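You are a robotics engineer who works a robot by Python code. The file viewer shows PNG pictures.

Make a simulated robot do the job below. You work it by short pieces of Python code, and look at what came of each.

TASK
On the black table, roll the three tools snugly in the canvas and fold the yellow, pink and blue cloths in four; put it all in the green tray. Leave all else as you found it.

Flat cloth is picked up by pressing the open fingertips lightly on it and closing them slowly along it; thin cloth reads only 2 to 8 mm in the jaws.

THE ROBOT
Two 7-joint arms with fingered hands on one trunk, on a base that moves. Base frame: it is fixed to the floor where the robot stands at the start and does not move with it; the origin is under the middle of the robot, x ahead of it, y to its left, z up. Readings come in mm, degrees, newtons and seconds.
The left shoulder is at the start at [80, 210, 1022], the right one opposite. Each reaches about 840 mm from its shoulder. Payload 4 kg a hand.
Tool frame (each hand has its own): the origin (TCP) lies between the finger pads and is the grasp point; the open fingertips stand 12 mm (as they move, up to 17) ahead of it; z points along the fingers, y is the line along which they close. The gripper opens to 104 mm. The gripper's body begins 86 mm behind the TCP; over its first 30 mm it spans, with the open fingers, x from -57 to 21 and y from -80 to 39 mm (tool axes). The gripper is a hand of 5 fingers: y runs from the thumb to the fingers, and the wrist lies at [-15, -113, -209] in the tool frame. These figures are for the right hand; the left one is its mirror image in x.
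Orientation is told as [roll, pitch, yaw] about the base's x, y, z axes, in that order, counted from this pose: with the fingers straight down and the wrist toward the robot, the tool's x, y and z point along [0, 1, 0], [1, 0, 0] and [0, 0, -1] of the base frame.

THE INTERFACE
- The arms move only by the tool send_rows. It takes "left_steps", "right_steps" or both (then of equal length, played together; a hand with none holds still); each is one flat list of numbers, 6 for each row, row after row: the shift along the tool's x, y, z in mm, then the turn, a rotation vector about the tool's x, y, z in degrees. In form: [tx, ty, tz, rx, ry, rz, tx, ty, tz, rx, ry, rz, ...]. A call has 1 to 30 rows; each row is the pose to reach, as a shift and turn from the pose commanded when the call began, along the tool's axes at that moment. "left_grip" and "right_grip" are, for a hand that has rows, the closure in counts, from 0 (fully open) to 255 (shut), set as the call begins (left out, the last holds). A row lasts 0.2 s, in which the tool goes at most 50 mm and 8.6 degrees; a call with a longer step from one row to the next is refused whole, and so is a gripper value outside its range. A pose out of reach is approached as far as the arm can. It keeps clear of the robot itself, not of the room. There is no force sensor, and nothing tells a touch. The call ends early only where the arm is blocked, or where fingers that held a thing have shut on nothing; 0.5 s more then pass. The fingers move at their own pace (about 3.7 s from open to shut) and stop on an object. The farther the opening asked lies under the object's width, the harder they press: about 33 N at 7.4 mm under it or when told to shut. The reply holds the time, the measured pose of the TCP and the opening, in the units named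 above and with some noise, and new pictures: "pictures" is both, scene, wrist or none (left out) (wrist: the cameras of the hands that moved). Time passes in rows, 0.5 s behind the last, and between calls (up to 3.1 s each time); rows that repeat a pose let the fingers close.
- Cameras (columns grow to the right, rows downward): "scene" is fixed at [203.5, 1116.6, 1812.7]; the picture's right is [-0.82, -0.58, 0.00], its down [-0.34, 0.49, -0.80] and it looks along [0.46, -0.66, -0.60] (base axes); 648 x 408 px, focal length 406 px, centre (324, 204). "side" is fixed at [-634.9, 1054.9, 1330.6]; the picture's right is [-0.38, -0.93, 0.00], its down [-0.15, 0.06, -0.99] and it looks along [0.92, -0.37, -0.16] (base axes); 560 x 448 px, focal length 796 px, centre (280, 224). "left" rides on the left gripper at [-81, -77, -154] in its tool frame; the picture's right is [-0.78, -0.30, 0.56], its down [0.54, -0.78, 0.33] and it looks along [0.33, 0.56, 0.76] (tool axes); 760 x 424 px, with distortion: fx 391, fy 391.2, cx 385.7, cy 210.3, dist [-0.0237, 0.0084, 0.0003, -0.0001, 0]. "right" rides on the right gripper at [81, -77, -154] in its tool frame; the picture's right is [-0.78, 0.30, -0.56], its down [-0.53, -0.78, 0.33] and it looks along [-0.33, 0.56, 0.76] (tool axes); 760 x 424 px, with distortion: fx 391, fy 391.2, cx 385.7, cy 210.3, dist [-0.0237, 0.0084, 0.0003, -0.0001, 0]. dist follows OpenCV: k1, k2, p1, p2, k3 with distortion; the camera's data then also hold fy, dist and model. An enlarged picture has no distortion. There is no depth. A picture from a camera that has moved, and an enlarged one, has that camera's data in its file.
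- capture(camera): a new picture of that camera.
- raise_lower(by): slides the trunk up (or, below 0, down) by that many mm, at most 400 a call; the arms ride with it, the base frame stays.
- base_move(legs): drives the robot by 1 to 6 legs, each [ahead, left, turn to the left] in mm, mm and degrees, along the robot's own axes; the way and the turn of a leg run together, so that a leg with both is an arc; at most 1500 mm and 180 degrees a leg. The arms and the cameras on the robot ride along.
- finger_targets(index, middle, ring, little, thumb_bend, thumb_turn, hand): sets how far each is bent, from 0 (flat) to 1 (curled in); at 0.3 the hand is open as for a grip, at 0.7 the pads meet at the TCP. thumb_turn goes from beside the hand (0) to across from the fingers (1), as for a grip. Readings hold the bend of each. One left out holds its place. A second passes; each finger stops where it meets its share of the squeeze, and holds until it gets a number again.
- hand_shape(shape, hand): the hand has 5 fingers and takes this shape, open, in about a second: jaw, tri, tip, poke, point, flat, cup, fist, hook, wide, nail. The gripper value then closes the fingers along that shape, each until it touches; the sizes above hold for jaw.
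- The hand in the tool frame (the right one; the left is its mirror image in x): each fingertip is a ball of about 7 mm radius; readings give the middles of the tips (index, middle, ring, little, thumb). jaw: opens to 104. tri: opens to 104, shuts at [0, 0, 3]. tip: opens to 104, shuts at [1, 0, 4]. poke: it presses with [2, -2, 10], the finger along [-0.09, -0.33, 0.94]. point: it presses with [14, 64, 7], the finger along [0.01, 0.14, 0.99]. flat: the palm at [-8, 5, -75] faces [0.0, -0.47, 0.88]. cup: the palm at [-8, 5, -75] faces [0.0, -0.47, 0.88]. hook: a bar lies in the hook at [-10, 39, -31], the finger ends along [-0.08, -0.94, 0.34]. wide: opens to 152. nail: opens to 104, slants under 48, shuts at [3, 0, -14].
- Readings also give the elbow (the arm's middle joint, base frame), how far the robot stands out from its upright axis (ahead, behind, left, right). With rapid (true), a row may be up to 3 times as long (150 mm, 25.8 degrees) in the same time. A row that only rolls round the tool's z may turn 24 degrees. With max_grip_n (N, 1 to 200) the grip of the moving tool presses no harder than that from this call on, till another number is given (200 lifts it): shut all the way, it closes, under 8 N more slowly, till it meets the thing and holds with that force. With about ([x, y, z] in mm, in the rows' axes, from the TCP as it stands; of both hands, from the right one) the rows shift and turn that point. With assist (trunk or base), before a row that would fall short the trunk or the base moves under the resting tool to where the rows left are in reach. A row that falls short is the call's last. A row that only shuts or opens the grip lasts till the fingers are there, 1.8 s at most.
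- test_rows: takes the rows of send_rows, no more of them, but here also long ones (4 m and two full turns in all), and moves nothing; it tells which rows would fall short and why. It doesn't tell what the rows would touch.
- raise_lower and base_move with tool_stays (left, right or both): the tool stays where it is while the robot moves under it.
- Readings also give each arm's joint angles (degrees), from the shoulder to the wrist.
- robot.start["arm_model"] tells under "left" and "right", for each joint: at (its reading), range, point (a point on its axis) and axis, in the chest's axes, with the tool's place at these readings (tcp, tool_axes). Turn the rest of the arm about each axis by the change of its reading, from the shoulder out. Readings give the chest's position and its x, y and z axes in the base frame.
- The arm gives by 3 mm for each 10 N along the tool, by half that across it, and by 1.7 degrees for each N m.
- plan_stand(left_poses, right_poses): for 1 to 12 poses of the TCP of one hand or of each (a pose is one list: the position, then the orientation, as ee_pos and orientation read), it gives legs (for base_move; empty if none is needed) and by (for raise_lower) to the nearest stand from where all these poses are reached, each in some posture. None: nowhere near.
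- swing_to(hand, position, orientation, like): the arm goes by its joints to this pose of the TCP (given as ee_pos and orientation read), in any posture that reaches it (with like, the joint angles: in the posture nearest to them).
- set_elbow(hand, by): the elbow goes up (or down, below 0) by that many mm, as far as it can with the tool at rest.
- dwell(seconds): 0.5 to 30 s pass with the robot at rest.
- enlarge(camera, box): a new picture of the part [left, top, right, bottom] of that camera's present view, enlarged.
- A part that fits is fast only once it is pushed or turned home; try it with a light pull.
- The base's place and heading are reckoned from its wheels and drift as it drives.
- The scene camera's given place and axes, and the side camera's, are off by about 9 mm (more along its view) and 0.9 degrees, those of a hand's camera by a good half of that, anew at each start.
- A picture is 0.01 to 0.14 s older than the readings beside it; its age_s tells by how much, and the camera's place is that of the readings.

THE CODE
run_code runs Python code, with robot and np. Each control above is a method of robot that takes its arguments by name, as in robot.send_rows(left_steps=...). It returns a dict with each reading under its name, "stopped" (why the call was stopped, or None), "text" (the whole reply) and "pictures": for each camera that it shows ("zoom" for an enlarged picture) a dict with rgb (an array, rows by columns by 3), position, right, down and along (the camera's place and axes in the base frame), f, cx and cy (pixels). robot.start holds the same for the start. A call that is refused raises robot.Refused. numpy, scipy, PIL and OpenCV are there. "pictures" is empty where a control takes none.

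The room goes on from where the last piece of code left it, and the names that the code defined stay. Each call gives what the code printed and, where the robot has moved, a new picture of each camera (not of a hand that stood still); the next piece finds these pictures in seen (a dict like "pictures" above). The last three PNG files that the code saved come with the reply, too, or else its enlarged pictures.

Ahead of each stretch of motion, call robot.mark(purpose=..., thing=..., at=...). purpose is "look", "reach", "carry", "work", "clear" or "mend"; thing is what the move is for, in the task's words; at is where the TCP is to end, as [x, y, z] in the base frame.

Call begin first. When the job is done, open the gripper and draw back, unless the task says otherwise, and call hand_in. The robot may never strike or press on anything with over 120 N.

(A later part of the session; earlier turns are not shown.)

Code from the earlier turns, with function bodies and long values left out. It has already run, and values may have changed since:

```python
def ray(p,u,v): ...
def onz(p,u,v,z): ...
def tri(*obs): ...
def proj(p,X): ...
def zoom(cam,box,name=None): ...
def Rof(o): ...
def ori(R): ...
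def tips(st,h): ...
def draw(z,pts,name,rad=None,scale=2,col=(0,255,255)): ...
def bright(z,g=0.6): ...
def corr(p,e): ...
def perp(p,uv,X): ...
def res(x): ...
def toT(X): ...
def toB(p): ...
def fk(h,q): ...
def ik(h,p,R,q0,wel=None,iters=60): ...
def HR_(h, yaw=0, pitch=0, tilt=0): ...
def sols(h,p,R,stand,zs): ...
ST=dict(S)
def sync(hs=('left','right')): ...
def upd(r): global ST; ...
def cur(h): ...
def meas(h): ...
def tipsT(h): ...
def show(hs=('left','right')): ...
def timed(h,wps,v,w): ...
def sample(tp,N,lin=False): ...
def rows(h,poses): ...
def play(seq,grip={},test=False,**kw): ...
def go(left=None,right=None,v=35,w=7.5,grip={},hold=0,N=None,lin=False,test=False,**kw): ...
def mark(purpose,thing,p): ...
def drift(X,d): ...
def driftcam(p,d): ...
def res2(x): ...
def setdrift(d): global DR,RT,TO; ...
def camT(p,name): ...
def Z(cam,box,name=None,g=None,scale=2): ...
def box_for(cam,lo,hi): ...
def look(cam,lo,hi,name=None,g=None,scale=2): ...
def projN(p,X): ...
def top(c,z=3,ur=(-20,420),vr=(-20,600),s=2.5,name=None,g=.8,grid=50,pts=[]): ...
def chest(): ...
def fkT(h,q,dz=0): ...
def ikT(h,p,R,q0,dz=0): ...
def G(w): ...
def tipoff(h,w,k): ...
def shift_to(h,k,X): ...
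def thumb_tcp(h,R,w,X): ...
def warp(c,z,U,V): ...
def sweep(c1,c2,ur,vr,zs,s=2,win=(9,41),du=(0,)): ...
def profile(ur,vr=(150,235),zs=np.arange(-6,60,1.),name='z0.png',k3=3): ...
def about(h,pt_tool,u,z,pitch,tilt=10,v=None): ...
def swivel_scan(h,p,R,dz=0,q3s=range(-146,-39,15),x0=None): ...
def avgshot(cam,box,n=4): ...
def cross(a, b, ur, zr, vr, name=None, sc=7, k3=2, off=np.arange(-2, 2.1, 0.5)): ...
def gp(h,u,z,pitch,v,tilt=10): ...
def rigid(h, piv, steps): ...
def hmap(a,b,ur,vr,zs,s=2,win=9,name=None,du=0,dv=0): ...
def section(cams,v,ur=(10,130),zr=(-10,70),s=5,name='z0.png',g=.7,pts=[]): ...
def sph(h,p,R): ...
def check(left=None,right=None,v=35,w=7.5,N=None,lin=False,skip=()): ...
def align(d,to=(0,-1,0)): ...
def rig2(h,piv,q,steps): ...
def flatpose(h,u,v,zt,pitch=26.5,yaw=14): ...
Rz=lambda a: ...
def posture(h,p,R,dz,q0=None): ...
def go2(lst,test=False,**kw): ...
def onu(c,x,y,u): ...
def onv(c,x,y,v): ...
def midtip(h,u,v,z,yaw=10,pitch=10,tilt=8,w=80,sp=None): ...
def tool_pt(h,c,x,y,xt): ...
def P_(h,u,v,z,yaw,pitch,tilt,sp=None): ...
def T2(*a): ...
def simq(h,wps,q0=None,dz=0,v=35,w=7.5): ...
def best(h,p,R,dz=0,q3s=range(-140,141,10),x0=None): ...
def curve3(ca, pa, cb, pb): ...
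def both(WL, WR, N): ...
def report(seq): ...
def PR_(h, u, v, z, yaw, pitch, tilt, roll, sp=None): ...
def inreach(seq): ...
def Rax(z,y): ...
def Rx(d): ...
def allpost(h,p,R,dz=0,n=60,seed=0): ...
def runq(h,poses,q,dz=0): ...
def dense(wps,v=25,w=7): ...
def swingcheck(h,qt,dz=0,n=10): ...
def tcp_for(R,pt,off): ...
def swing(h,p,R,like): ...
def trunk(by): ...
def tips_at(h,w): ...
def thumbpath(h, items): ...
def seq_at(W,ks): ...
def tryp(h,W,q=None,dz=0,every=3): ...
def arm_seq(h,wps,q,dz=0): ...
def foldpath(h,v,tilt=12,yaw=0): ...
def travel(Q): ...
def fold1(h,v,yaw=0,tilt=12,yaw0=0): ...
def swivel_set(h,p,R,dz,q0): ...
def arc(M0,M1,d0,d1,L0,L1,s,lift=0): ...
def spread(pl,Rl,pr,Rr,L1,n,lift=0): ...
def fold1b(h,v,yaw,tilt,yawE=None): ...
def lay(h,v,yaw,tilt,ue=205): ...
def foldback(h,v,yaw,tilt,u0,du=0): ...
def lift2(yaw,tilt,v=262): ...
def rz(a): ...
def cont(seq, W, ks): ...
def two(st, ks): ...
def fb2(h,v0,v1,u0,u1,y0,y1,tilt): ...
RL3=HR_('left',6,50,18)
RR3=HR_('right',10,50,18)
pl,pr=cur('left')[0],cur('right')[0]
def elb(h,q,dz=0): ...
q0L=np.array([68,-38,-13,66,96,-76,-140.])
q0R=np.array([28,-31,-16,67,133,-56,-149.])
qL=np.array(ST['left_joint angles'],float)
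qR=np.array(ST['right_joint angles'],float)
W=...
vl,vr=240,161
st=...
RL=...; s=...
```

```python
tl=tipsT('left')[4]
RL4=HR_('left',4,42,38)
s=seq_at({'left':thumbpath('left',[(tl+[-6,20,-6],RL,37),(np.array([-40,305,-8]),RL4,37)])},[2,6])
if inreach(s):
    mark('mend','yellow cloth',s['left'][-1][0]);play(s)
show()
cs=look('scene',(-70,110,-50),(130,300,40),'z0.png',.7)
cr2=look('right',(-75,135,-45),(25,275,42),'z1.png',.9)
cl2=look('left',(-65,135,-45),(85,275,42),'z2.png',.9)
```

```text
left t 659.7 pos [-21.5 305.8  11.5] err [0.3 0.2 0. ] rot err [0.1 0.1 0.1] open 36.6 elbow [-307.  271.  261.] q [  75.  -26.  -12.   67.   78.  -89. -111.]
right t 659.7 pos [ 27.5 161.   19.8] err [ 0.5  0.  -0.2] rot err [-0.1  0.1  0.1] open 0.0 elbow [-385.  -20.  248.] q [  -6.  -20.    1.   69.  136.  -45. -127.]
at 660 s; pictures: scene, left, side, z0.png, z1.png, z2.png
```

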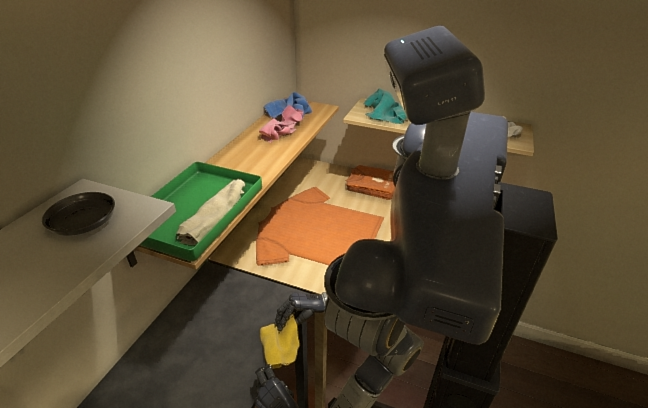

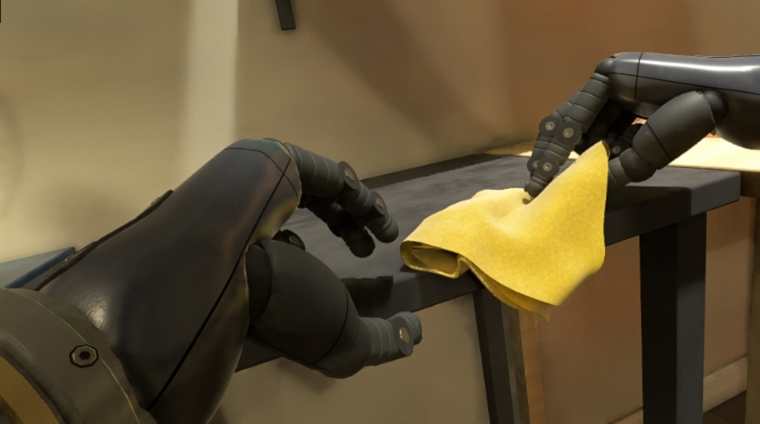

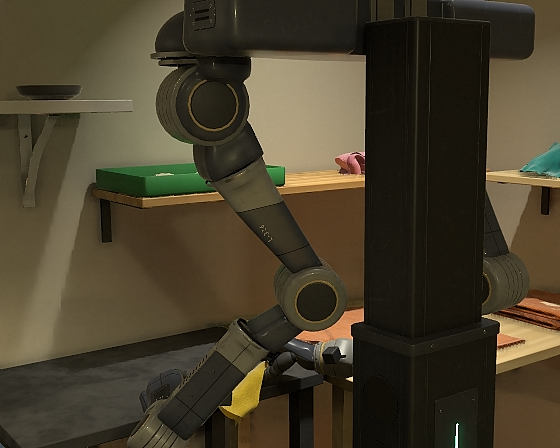

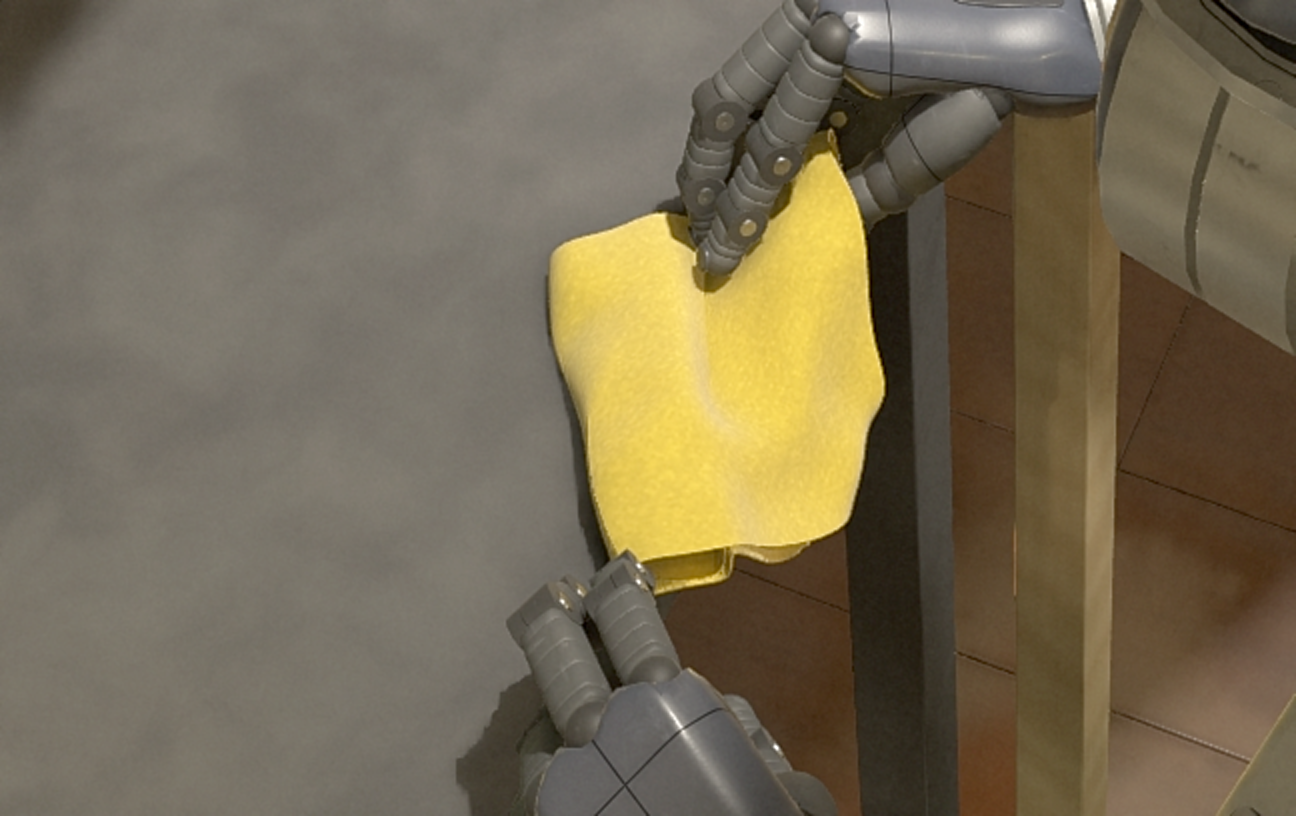

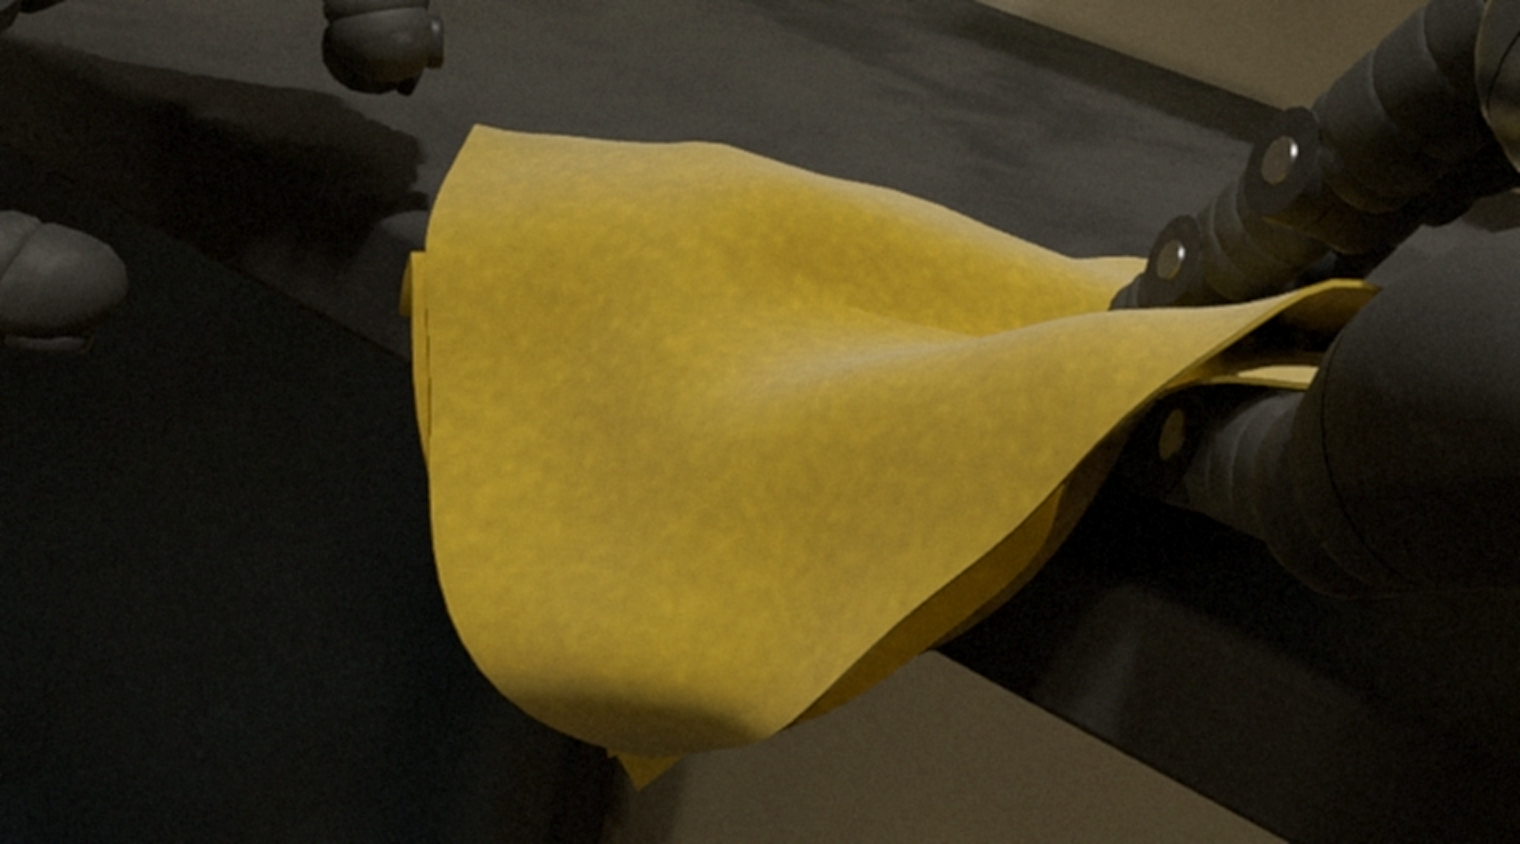

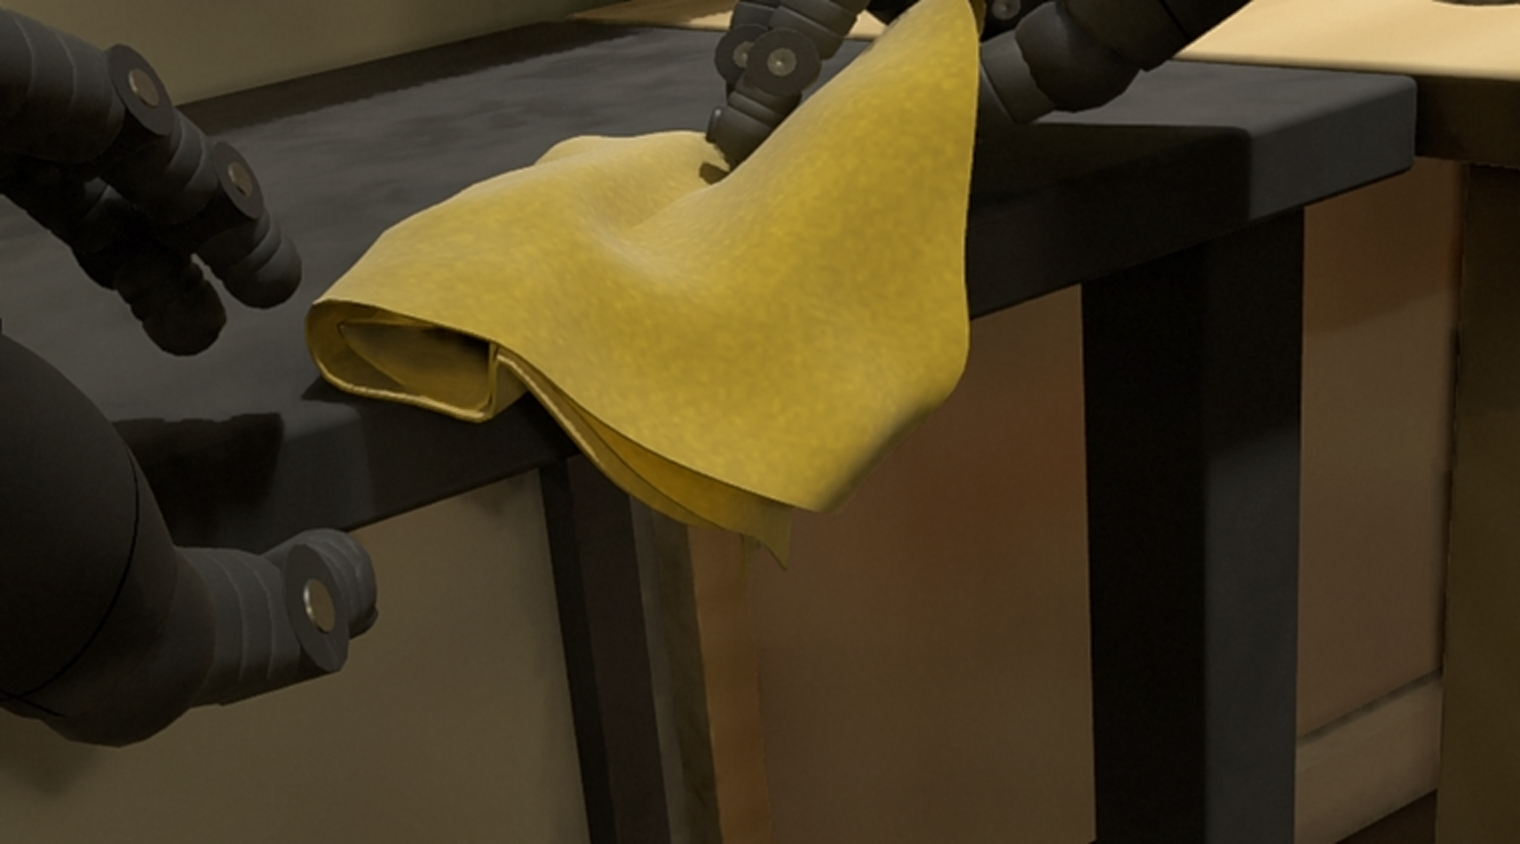

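```python
cd2=look('side',(-75,150,-55),(25,270,42),'z0.png',.7)
top(cs,8,(-90,130),(100,300),4,'z1.png',grid=20)
print(np.array(curve3(cl2,[(315,302),(420,318),(500,340),(570,395),(640,440),(730,485),(820,512)],cr2,[(477,125),(445,180),(428,240),(430,400),(435,560),(460,640),(520,708),(600,745),(700,750)])))
print('tip',T2((cl2,788,568),(cr2,637,790)))
print('near edge',np.array(curve3(cr2,[(770,735),(850,668),(950,585),(1050,505),(1150,395),(1330,283)],cl2,[(900,450),(955,390),(968,340),(965,280),(972,150),(978,40),(965,0)])))
```

```text
[[  4.9 284.8  19.1   0. ]
 [-10.  271.7  16.5   0. ]
 [-19.3 262.1  12.6   0.1]
 [-24.3 253.2   1.5   0.1]
 [-29.5 244.5  -7.1   0.2]
 [-36.2 232.8 -16.7   0.1]
 [-39.2 218.  -25.2   0. ]]
tip (array([-19. , 208.6, -50.1]), [1.1, 1.1])
near edge [[-28.5 184.4 -22.8   0. ]
 [-29.7 175.3  -7.6   0. ]
 [-23.7 168.5   4.    0. ]
 [-18.4 161.1  15.7   0.1]
 [-14.2 154.4  31.8   0.1]
 [  0.3 141.1  46.6   1.3]]
at 660 s; pictures: z0.png, z1.png
```

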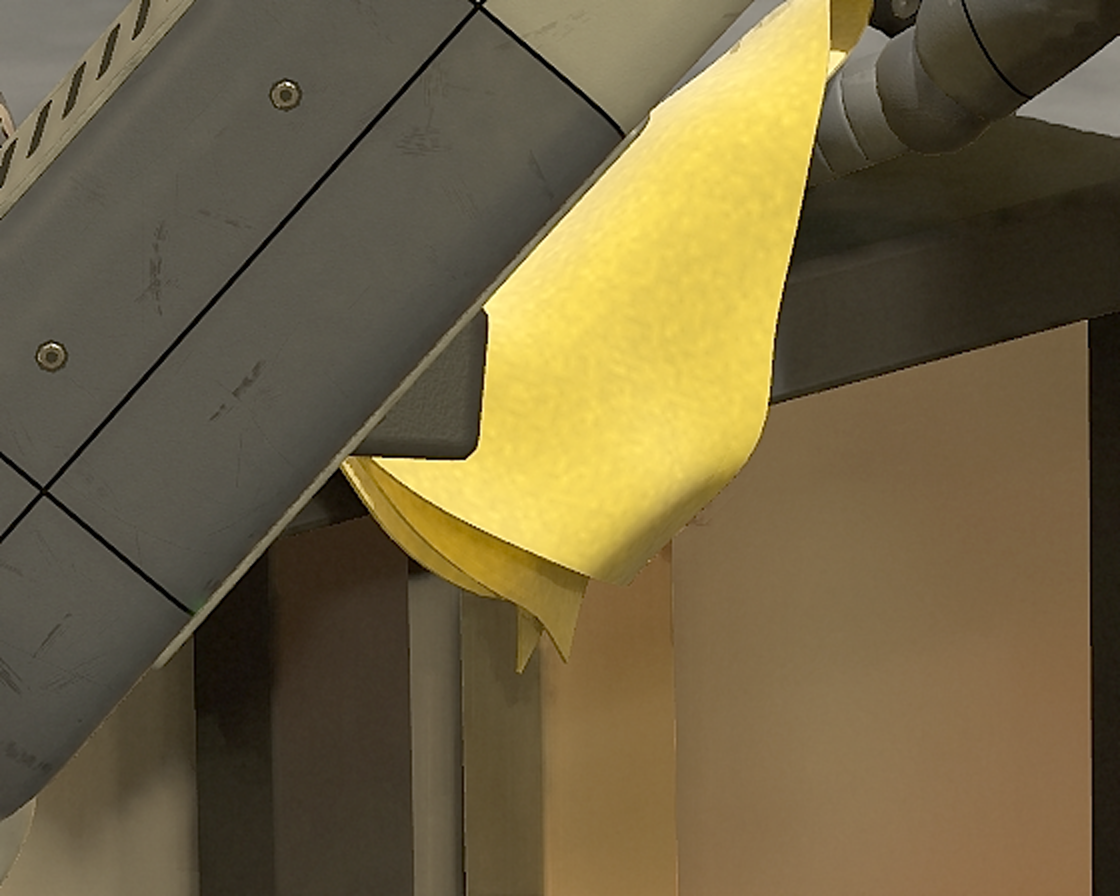

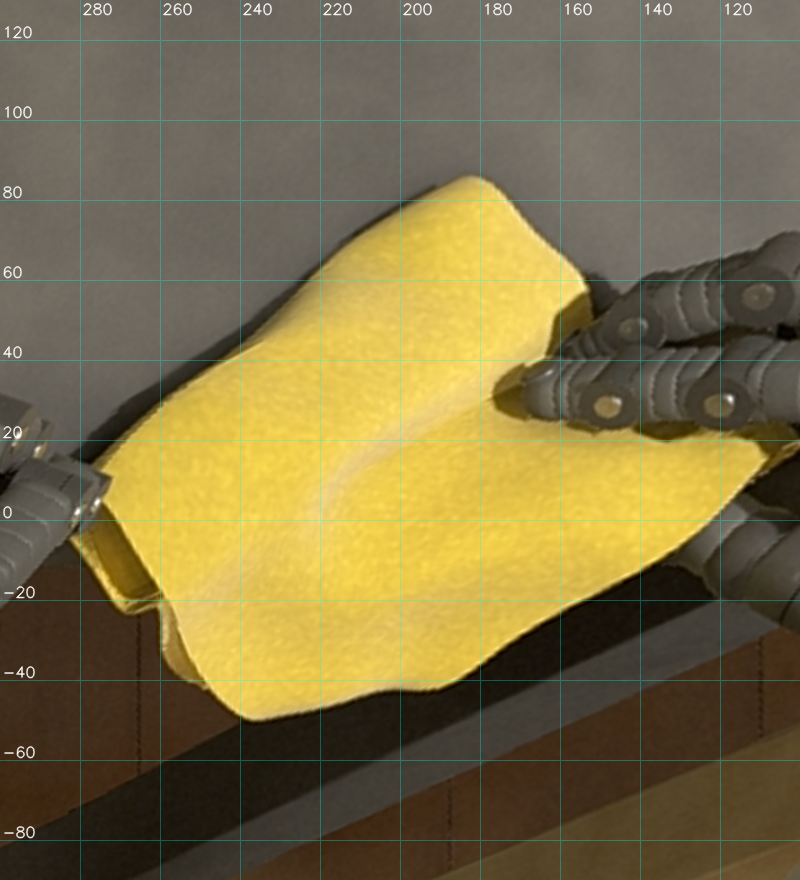

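```python
qL=np.array(ST['left_joint angles'],float)
pv=np.array([30,163,0.])
def swingpt(p,a): 
    q=pv+rz(a)@(np.array(p,float)*[1,1,0]-pv);return [q[0],q[1],p[2]]
for y0,tilt in ((-10,6),(0,6),(10,6),(0,14)):
    p0=[25,232,13.5]
    W=[P_('left',-10,290,55,4,26,30),P_('left',22,238,50,y0,6,tilt+2),P_('left',*p0,y0,2,tilt),P_('left',*swingpt(p0,-19),y0+15,2,tilt),P_('left',*swingpt(p0,-38),y0+30,2,tilt)]
    m,q2,Q=arm_seq('left',[cur('left')]+W,qL);print(y0,tilt,m,q2,elb('left',q2),swingpt(p0,-38))
    s=seq_at({'left':W},[4,9,12,15,18]);s['right']=[cur('right')]*18;report(s);print(inreach({'left':s['left']}))
```

```text
-10 6 (2, np.float64(0.0), 124, 26) [ 88. -47. -58.  88.  -1. -45. -63.] [-290.  186.  326.] [np.float64(68.54058802943683), np.float64(220.45104937549212), 13.5]
rows 18 span 71 150 {'ltable': (32, 0, 8), 'rtable': (26, 17, 8), 'hands': (48, 12, (12, 12))}
True
0 6 (2, np.float64(0.0), 144, 15) [ 98. -52. -56.  87.  -1. -54. -82.] [-248.  169.  347.] [np.float64(68.54058802943683), np.float64(220.45104937549212), 13.5]
rows 18 span 71 150 {'ltable': (32, 0, 8), 'rtable': (26, 17, 8), 'hands': (45, 12, (12, 12))}
True
10 6 (2, np.float64(0.0), 141, 13) [103. -50. -59.  85.  -3. -62. -90.] [-229.  178.  338.] [np.float64(68.54058802943683), np.float64(220.45104937549212), 13.5]
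rows 18 span 71 150 {'ltable': (32, 0, 8), 'rtable': (26, 17, 8), 'hands': (43, 12, (12, 12))}
True
0 14 (2, np.float64(0.0), 145, 14) [105. -51. -57.  85.  -1. -63. -82.] [-219.  176.  342.] [np.float64(68.54058802943683), np.float64(220.45104937549212), 13.5]
rows 18 span 71 150 {'ltable': (31, 11, 8), 'rtable': (26, 17, 8), 'hands': (47, 12, (12, 12))}
True
at 660 s; pictures: scene, side
```

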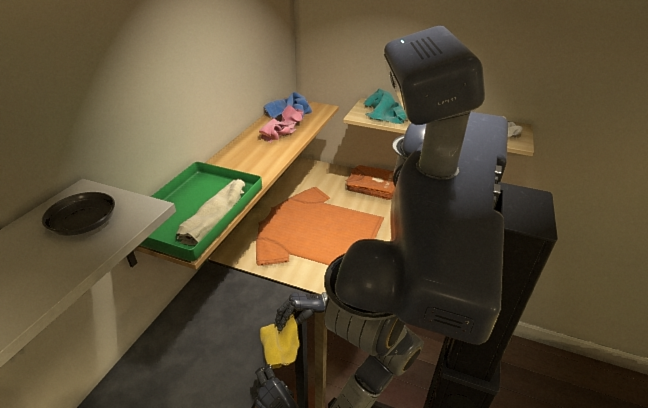

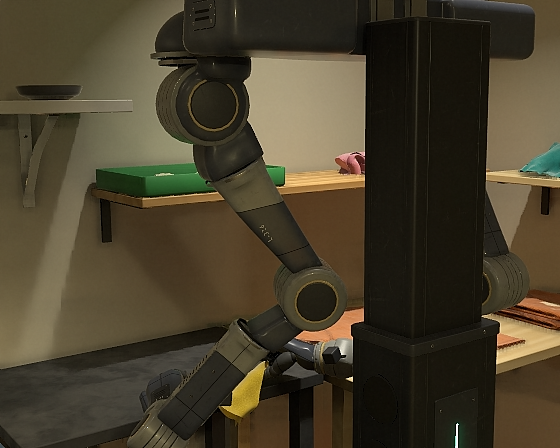

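```python
ph,Rh=P_('left',20,245,62,0,5,8)
sol=swivel_set('left',ph,Rh,0,None)
for x in sol: print(x)
```

```text
(41, 244, [-46, -16, 6, 105, -24, -54, 51])
(41, 174, [-3, -18, -26, 105, -24, -49, 36])
at 660 s; pictures: none, as the robot has not moved
```

```python
qt,e=ikT('left',ph,Rh,np.array([-10,-18,-22,105,-24,-49,38.]),0);print(qt.round(),e)
swingcheck('left',qt)
for pp in ((20,245,90),(-10,290,80)):
    qt2,e=ikT('left',np.array(pp,float),Rh,qt,0);print(pp,qt2.round());swingcheck('left',qt2,n=8)
```

```text
[ -9. -18. -22. 105. -24. -49.  39.] 0.00028129988221566537
[-23. 305.  12.] [ 0.5 -0.6 -0.6] [-308.  269.  261.] {'table': 17}
[-52. 279.  -8.] [ 0.2 -0.7 -0.7] [-327.  280.  259.] {'table': 10}
[-81. 268. -27.] [-0.1 -0.7 -0.7] [-344.  294.  257.] {'table': 22}
[-103.  270.  -42.] [-0.3 -0.6 -0.7] [-358.  310.  255.] {'table': 30}
[-114.  281.  -52.] [-0.4 -0.5 -0.8] [-369.  327.  253.] {'table': 33}
[-112.  295.  -57.] [-0.5 -0.3 -0.8] [-378.  346.  251.] {'table': 28}
[-97. 307. -53.] [-0.5 -0.2 -0.9] [-383.  365.  249.] {'table': 14}
[-71. 311. -41.] [-0.4 -0.1 -0.9] [-385.  384.  247.] {'table': -2}
[-39. 303. -18.] [-0.3 -0.1 -1. ] [-383.  402.  246.] {'table': -3}
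[ -6. 281.  16.] [-0.1 -0.1 -1. ] [-380.  420.  244.] {'table': 11}
[ 20. 245.  62.] [ 0.1 -0.1 -1. ] [-373.  436.  242.] {'table': 60}
(20, 245, 90) [-10. -17. -22. 110. -23. -55.  37.]
[-23. 305.  12.] [ 0.5 -0.6 -0.6] [-308.  269.  261.] {'table': 17}
[-58. 276.  -9.] [ 0.1 -0.7 -0.7] [-331.  284.  258.] {'table': 12}
[-90. 269. -27.] [-0.2 -0.7 -0.7] [-351.  303.  255.] {'table': 25}
[-108.  279.  -39.] [-0.4 -0.5 -0.8] [-366.  324.  253.] {'table': 28}
[-107.  295.  -42.] [-0.5 -0.3 -0.8] [-377.  347.  250.] {'table': 23}
[-86. 307. -33.] [-0.5 -0.2 -0.9] [-382.  371.  248.] {'table': 8}
[-51. 305. -10.] [-0.3 -0.1 -0.9] [-382.  394.  245.] {'table': 3}
[-12. 285.  31.] [-0.1 -0.1 -1. ] [-378.  416.  243.] {'table': 25}
[ 20. 245.  90.] [ 0.1 -0.1 -1. ] [-370.  436.  241.] {}
(-10, 290, 80) [-12. -28. -12. 115. -18. -47.  30.]
[-23. 305.  12.] [ 0.5 -0.6 -0.6] [-308.  269.  261.] {'table': 17}
[-60. 276. -11.] [ 0.1 -0.7 -0.7] [-334.  279.  262.] {'table': 15}
[-95. 269. -29.] [-0.1 -0.7 -0.7] [-359.  293.  262.] {'table': 32}
[-118.  279.  -41.] [-0.3 -0.5 -0.8] [-380.  312.  263.] {'table': 42}
[-123.  298.  -45.] [-0.4 -0.4 -0.8] [-398.  334.  263.] {'table': 43}
[-109.  316.  -36.] [-0.4 -0.2 -0.9] [-411.  360.  264.] {'table': 33}
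[-80. 325. -14.] [-0.3 -0.1 -0.9] [-420.  388.  265.] {'table': 22}
[-43. 317.  25.] [-0.1 -0.1 -1. ] [-422.  417.  265.] {'table': 28}
[-10. 290.  80.] [ 0.1 -0.1 -1. ] [-420.  447.  266.] {'table': 78}
at 660 s; pictures: none, as the robot has not moved
```

```python
p,R=cur('left');fam=[]
q=qL.copy()
for k in range(40):
    # walk along the null space towards an outward elbow
    g=np.zeros(7);g[0]=-3
    q,e=ikT('left',p,R,q+g,0);fam.append(q.copy())
    if k%5==4: print(q.round(),elb('left',q))
qlow=min(fam,key=lambda q:fkT('left',q,0)[2][3][2]);print('low',qlow.round(),elb('left',qlow))
for y0,tilt in ((-10,6),(0,6),(0,14)):
    p0=[25,232,13.5]
    W=[P_('left',-10,290,55,4,26,30),P_('left',22,238,50,y0,6,tilt+2),P_('left',*p0,y0,2,tilt),P_('left',*swingpt(p0,-19),y0+15,2,tilt),P_('left',*swingpt(p0,-38),y0+30,2,tilt)]
    m,q2,Q=arm_seq('left',[cur('left')]+W,qlow);print(y0,tilt,m,q2,elb('left',q2),np.array(Q)[:,5].max().round())
```

```text
[  66.  -25.   -9.   67.   84.  -86. -110.] [-327.  282.  258.]
[  57.  -24.   -7.   67.   89.  -82. -110.] [-344.  294.  257.]
[  48.  -24.   -4.   67.   95.  -78. -110.] [-360.  308.  256.]
[  39.  -24.   -1.   67.  101.  -74. -110.] [-374.  324.  256.]
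[  30.  -24.    1.   67.  106.  -71. -111.] [-386.  341.  256.]
[  21.  -24.    4.   67.  112.  -68. -112.] [-396.  359.  256.]
[  13.  -24.    7.   67.  118.  -64. -114.] [-404.  378.  257.]
[   4.  -25.    9.   67.  124.  -61. -116.] [-409.  397.  258.]
low [  35.  -24.   -0.   67.  103.  -73. -111.] [-379.  331.  256.]
-10 6 (2, np.float64(0.0), 40, 18) [ 88. -47. -58.  88.  -1. -45. -63.] [-290.  186.  326.] -18.0
0 6 (7, np.float64(0.0), 44, 19) [ 90. -42. -62.  87.   2. -54. -68.] [-283.  204.  306.] -28.0
0 14 (16, np.float64(0.0), 48, 21) [ 89. -30. -70.  85.  12. -60. -56.] [-287.  256.  266.] -37.0
at 660 s; pictures: none, as the robot has not moved
```

```python
p0=[24,231,13.5]
W=[P_('left',-8,292,58,4,26,30),P_('left',20,238,52,0,7,11),P_('left',*p0,0,2,7)]
s=seq_at({'left':W},[4,9,13])
if inreach(s):
    mark('mend','yellow cloth',p0);play(s,{'left':G(13)})
show();print(tipsT('left'))
cs=look('scene',(-70,110,-50),(130,300,40),'z0.png',.7)
cr2=look('right',(-45,135,-45),(75,285,42),'z1.png',.9)
```

```text
left t 662.7 pos [ 24.8 230.1  15.9] err [ 0.8 -0.9  2.4] rot err [-0.1  0.1 -0.1] open 14.8 elbow [-311.  148.  388.] q [ 83. -60. -42.  95.   4. -29. -65.]
right t 662.7 pos [ 27.3 160.5  19.8] err [ 0.3 -0.5 -0.2] rot err [ 0.  -0.   0.1] open 0.0 elbow [-384.  -21.  249.] q [  -6.  -20.    1.   69.  136.  -45. -127.]
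[[ 39.  220.7  13.8]
 [ 38.9 238.8  11.9]
 [ 15.9 261.9  68.5]
 [ 15.3 273.2  73.2]
 [ 11.8 228.7  12.4]]
at 663 s; pictures: scene, left, side, z0.png, z1.png
```

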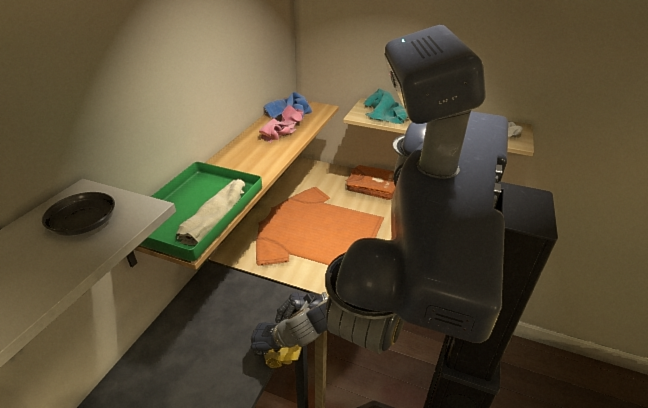

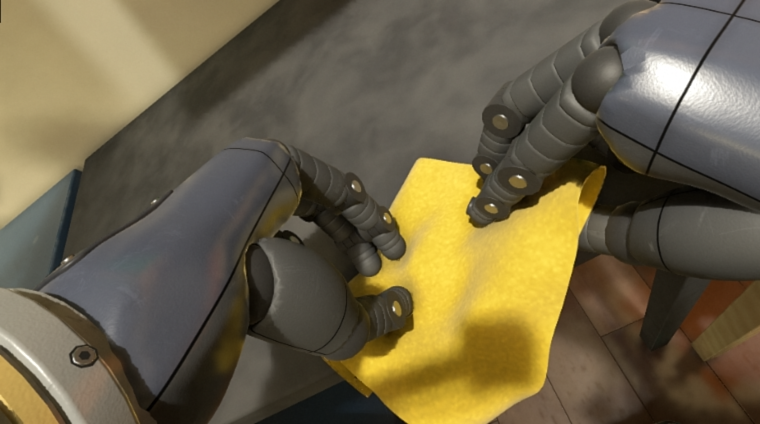

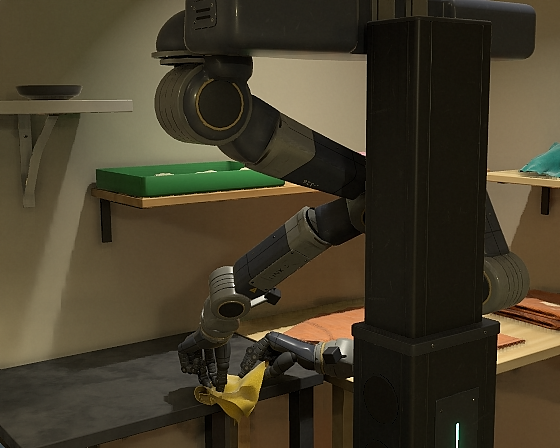

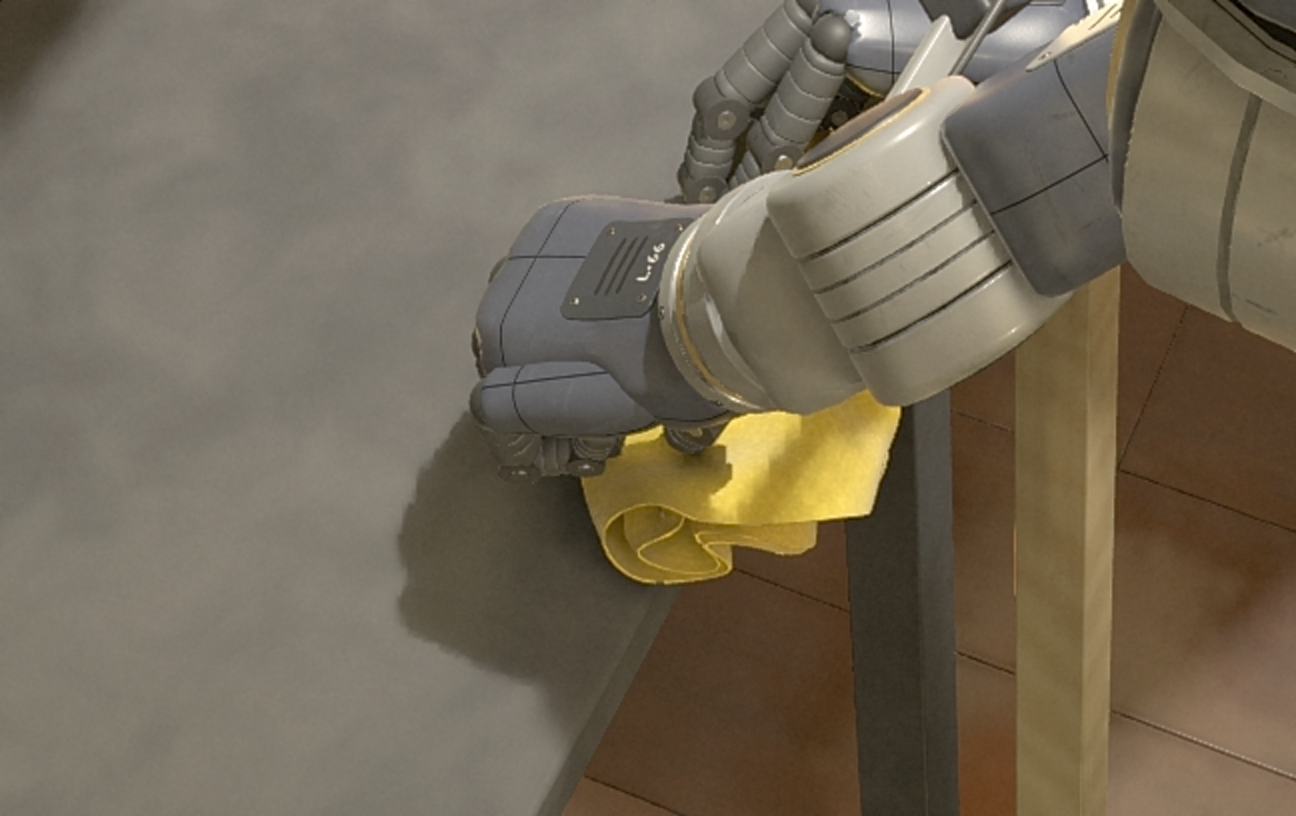

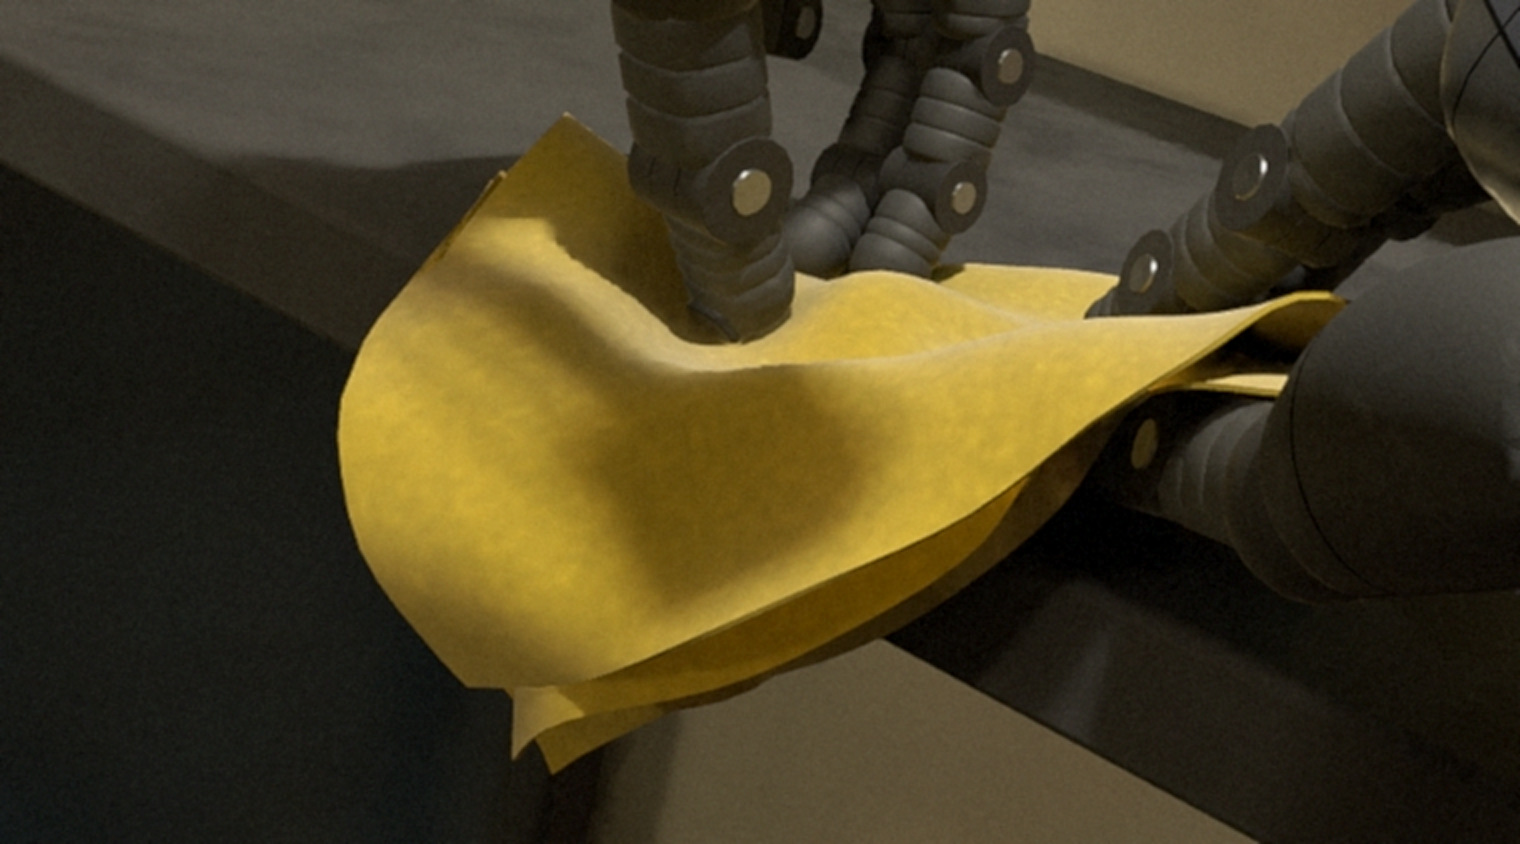

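```python
mark('mend','yellow cloth',p0)
r=upd(robot.set_elbow(hand='left',by=-150));print(r['stopped']);show(['left'])
zp=14.7
def sw(f):
    q=swingpt([24,231,zp],-38*f);return [q[0]+25*f,q[1],zp]
WL=[P_('left',*sw(f),32*f,2,7) for f in (.25,.5,.75,1)]
pr,RRc=cur('right')
WR=[(pr+[25*f,0,0],RRc) for f in (.25,.5,.75,1)]
s=seq_at({'left':WL,'right':WR},[3,5,7,10]);report(s)
if inreach(s):
    mark('mend','yellow cloth',sw(1));play(s)
show()
cs=look('scene',(-70,110,-50),(130,300,40),'z0.png',.7)
cr2=look('right',(-45,135,-45),(115,285,42),'z1.png',.9)
cd2=look('side',(-55,130,-45),(115,290,42),'z2.png',.8)
```

```text
None
left t 664.1 pos [ 24.7 230.9  14.2] err [ 0.7 -0.1  0.7] rot err [ 0.   0.1 -0.1] open 13.4 elbow [-338.  169.  362.] q [ 76. -55. -46.  95.  -3. -28. -49.]
rows 10 span 70 72 {'hands': (44, 9, (12, 12)), 'ltable': (37, 0, 8), 'rtable': (16, 9, 10)}
left t 666.7 pos [ 92.5 219.3  14.8] err [ 0.3 -1.   0.1] rot err [-0.   0.  -0.1] open 14.0 elbow [-274.  241.  276.] q [ 94. -34. -75.  83.   5. -56. -59.]
right t 666.7 pos [ 52.9 160.6  19.6] err [ 0.9 -0.4 -0.4] rot err [-0.1  0.1  0. ] open 0.0 elbow [-366.  -19.  240.] q [  -6.  -16.    1.   67.  134.  -44. -125.]
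at 667 s; pictures: scene, right, left, side, z0.png, z1.png, z2.png
```

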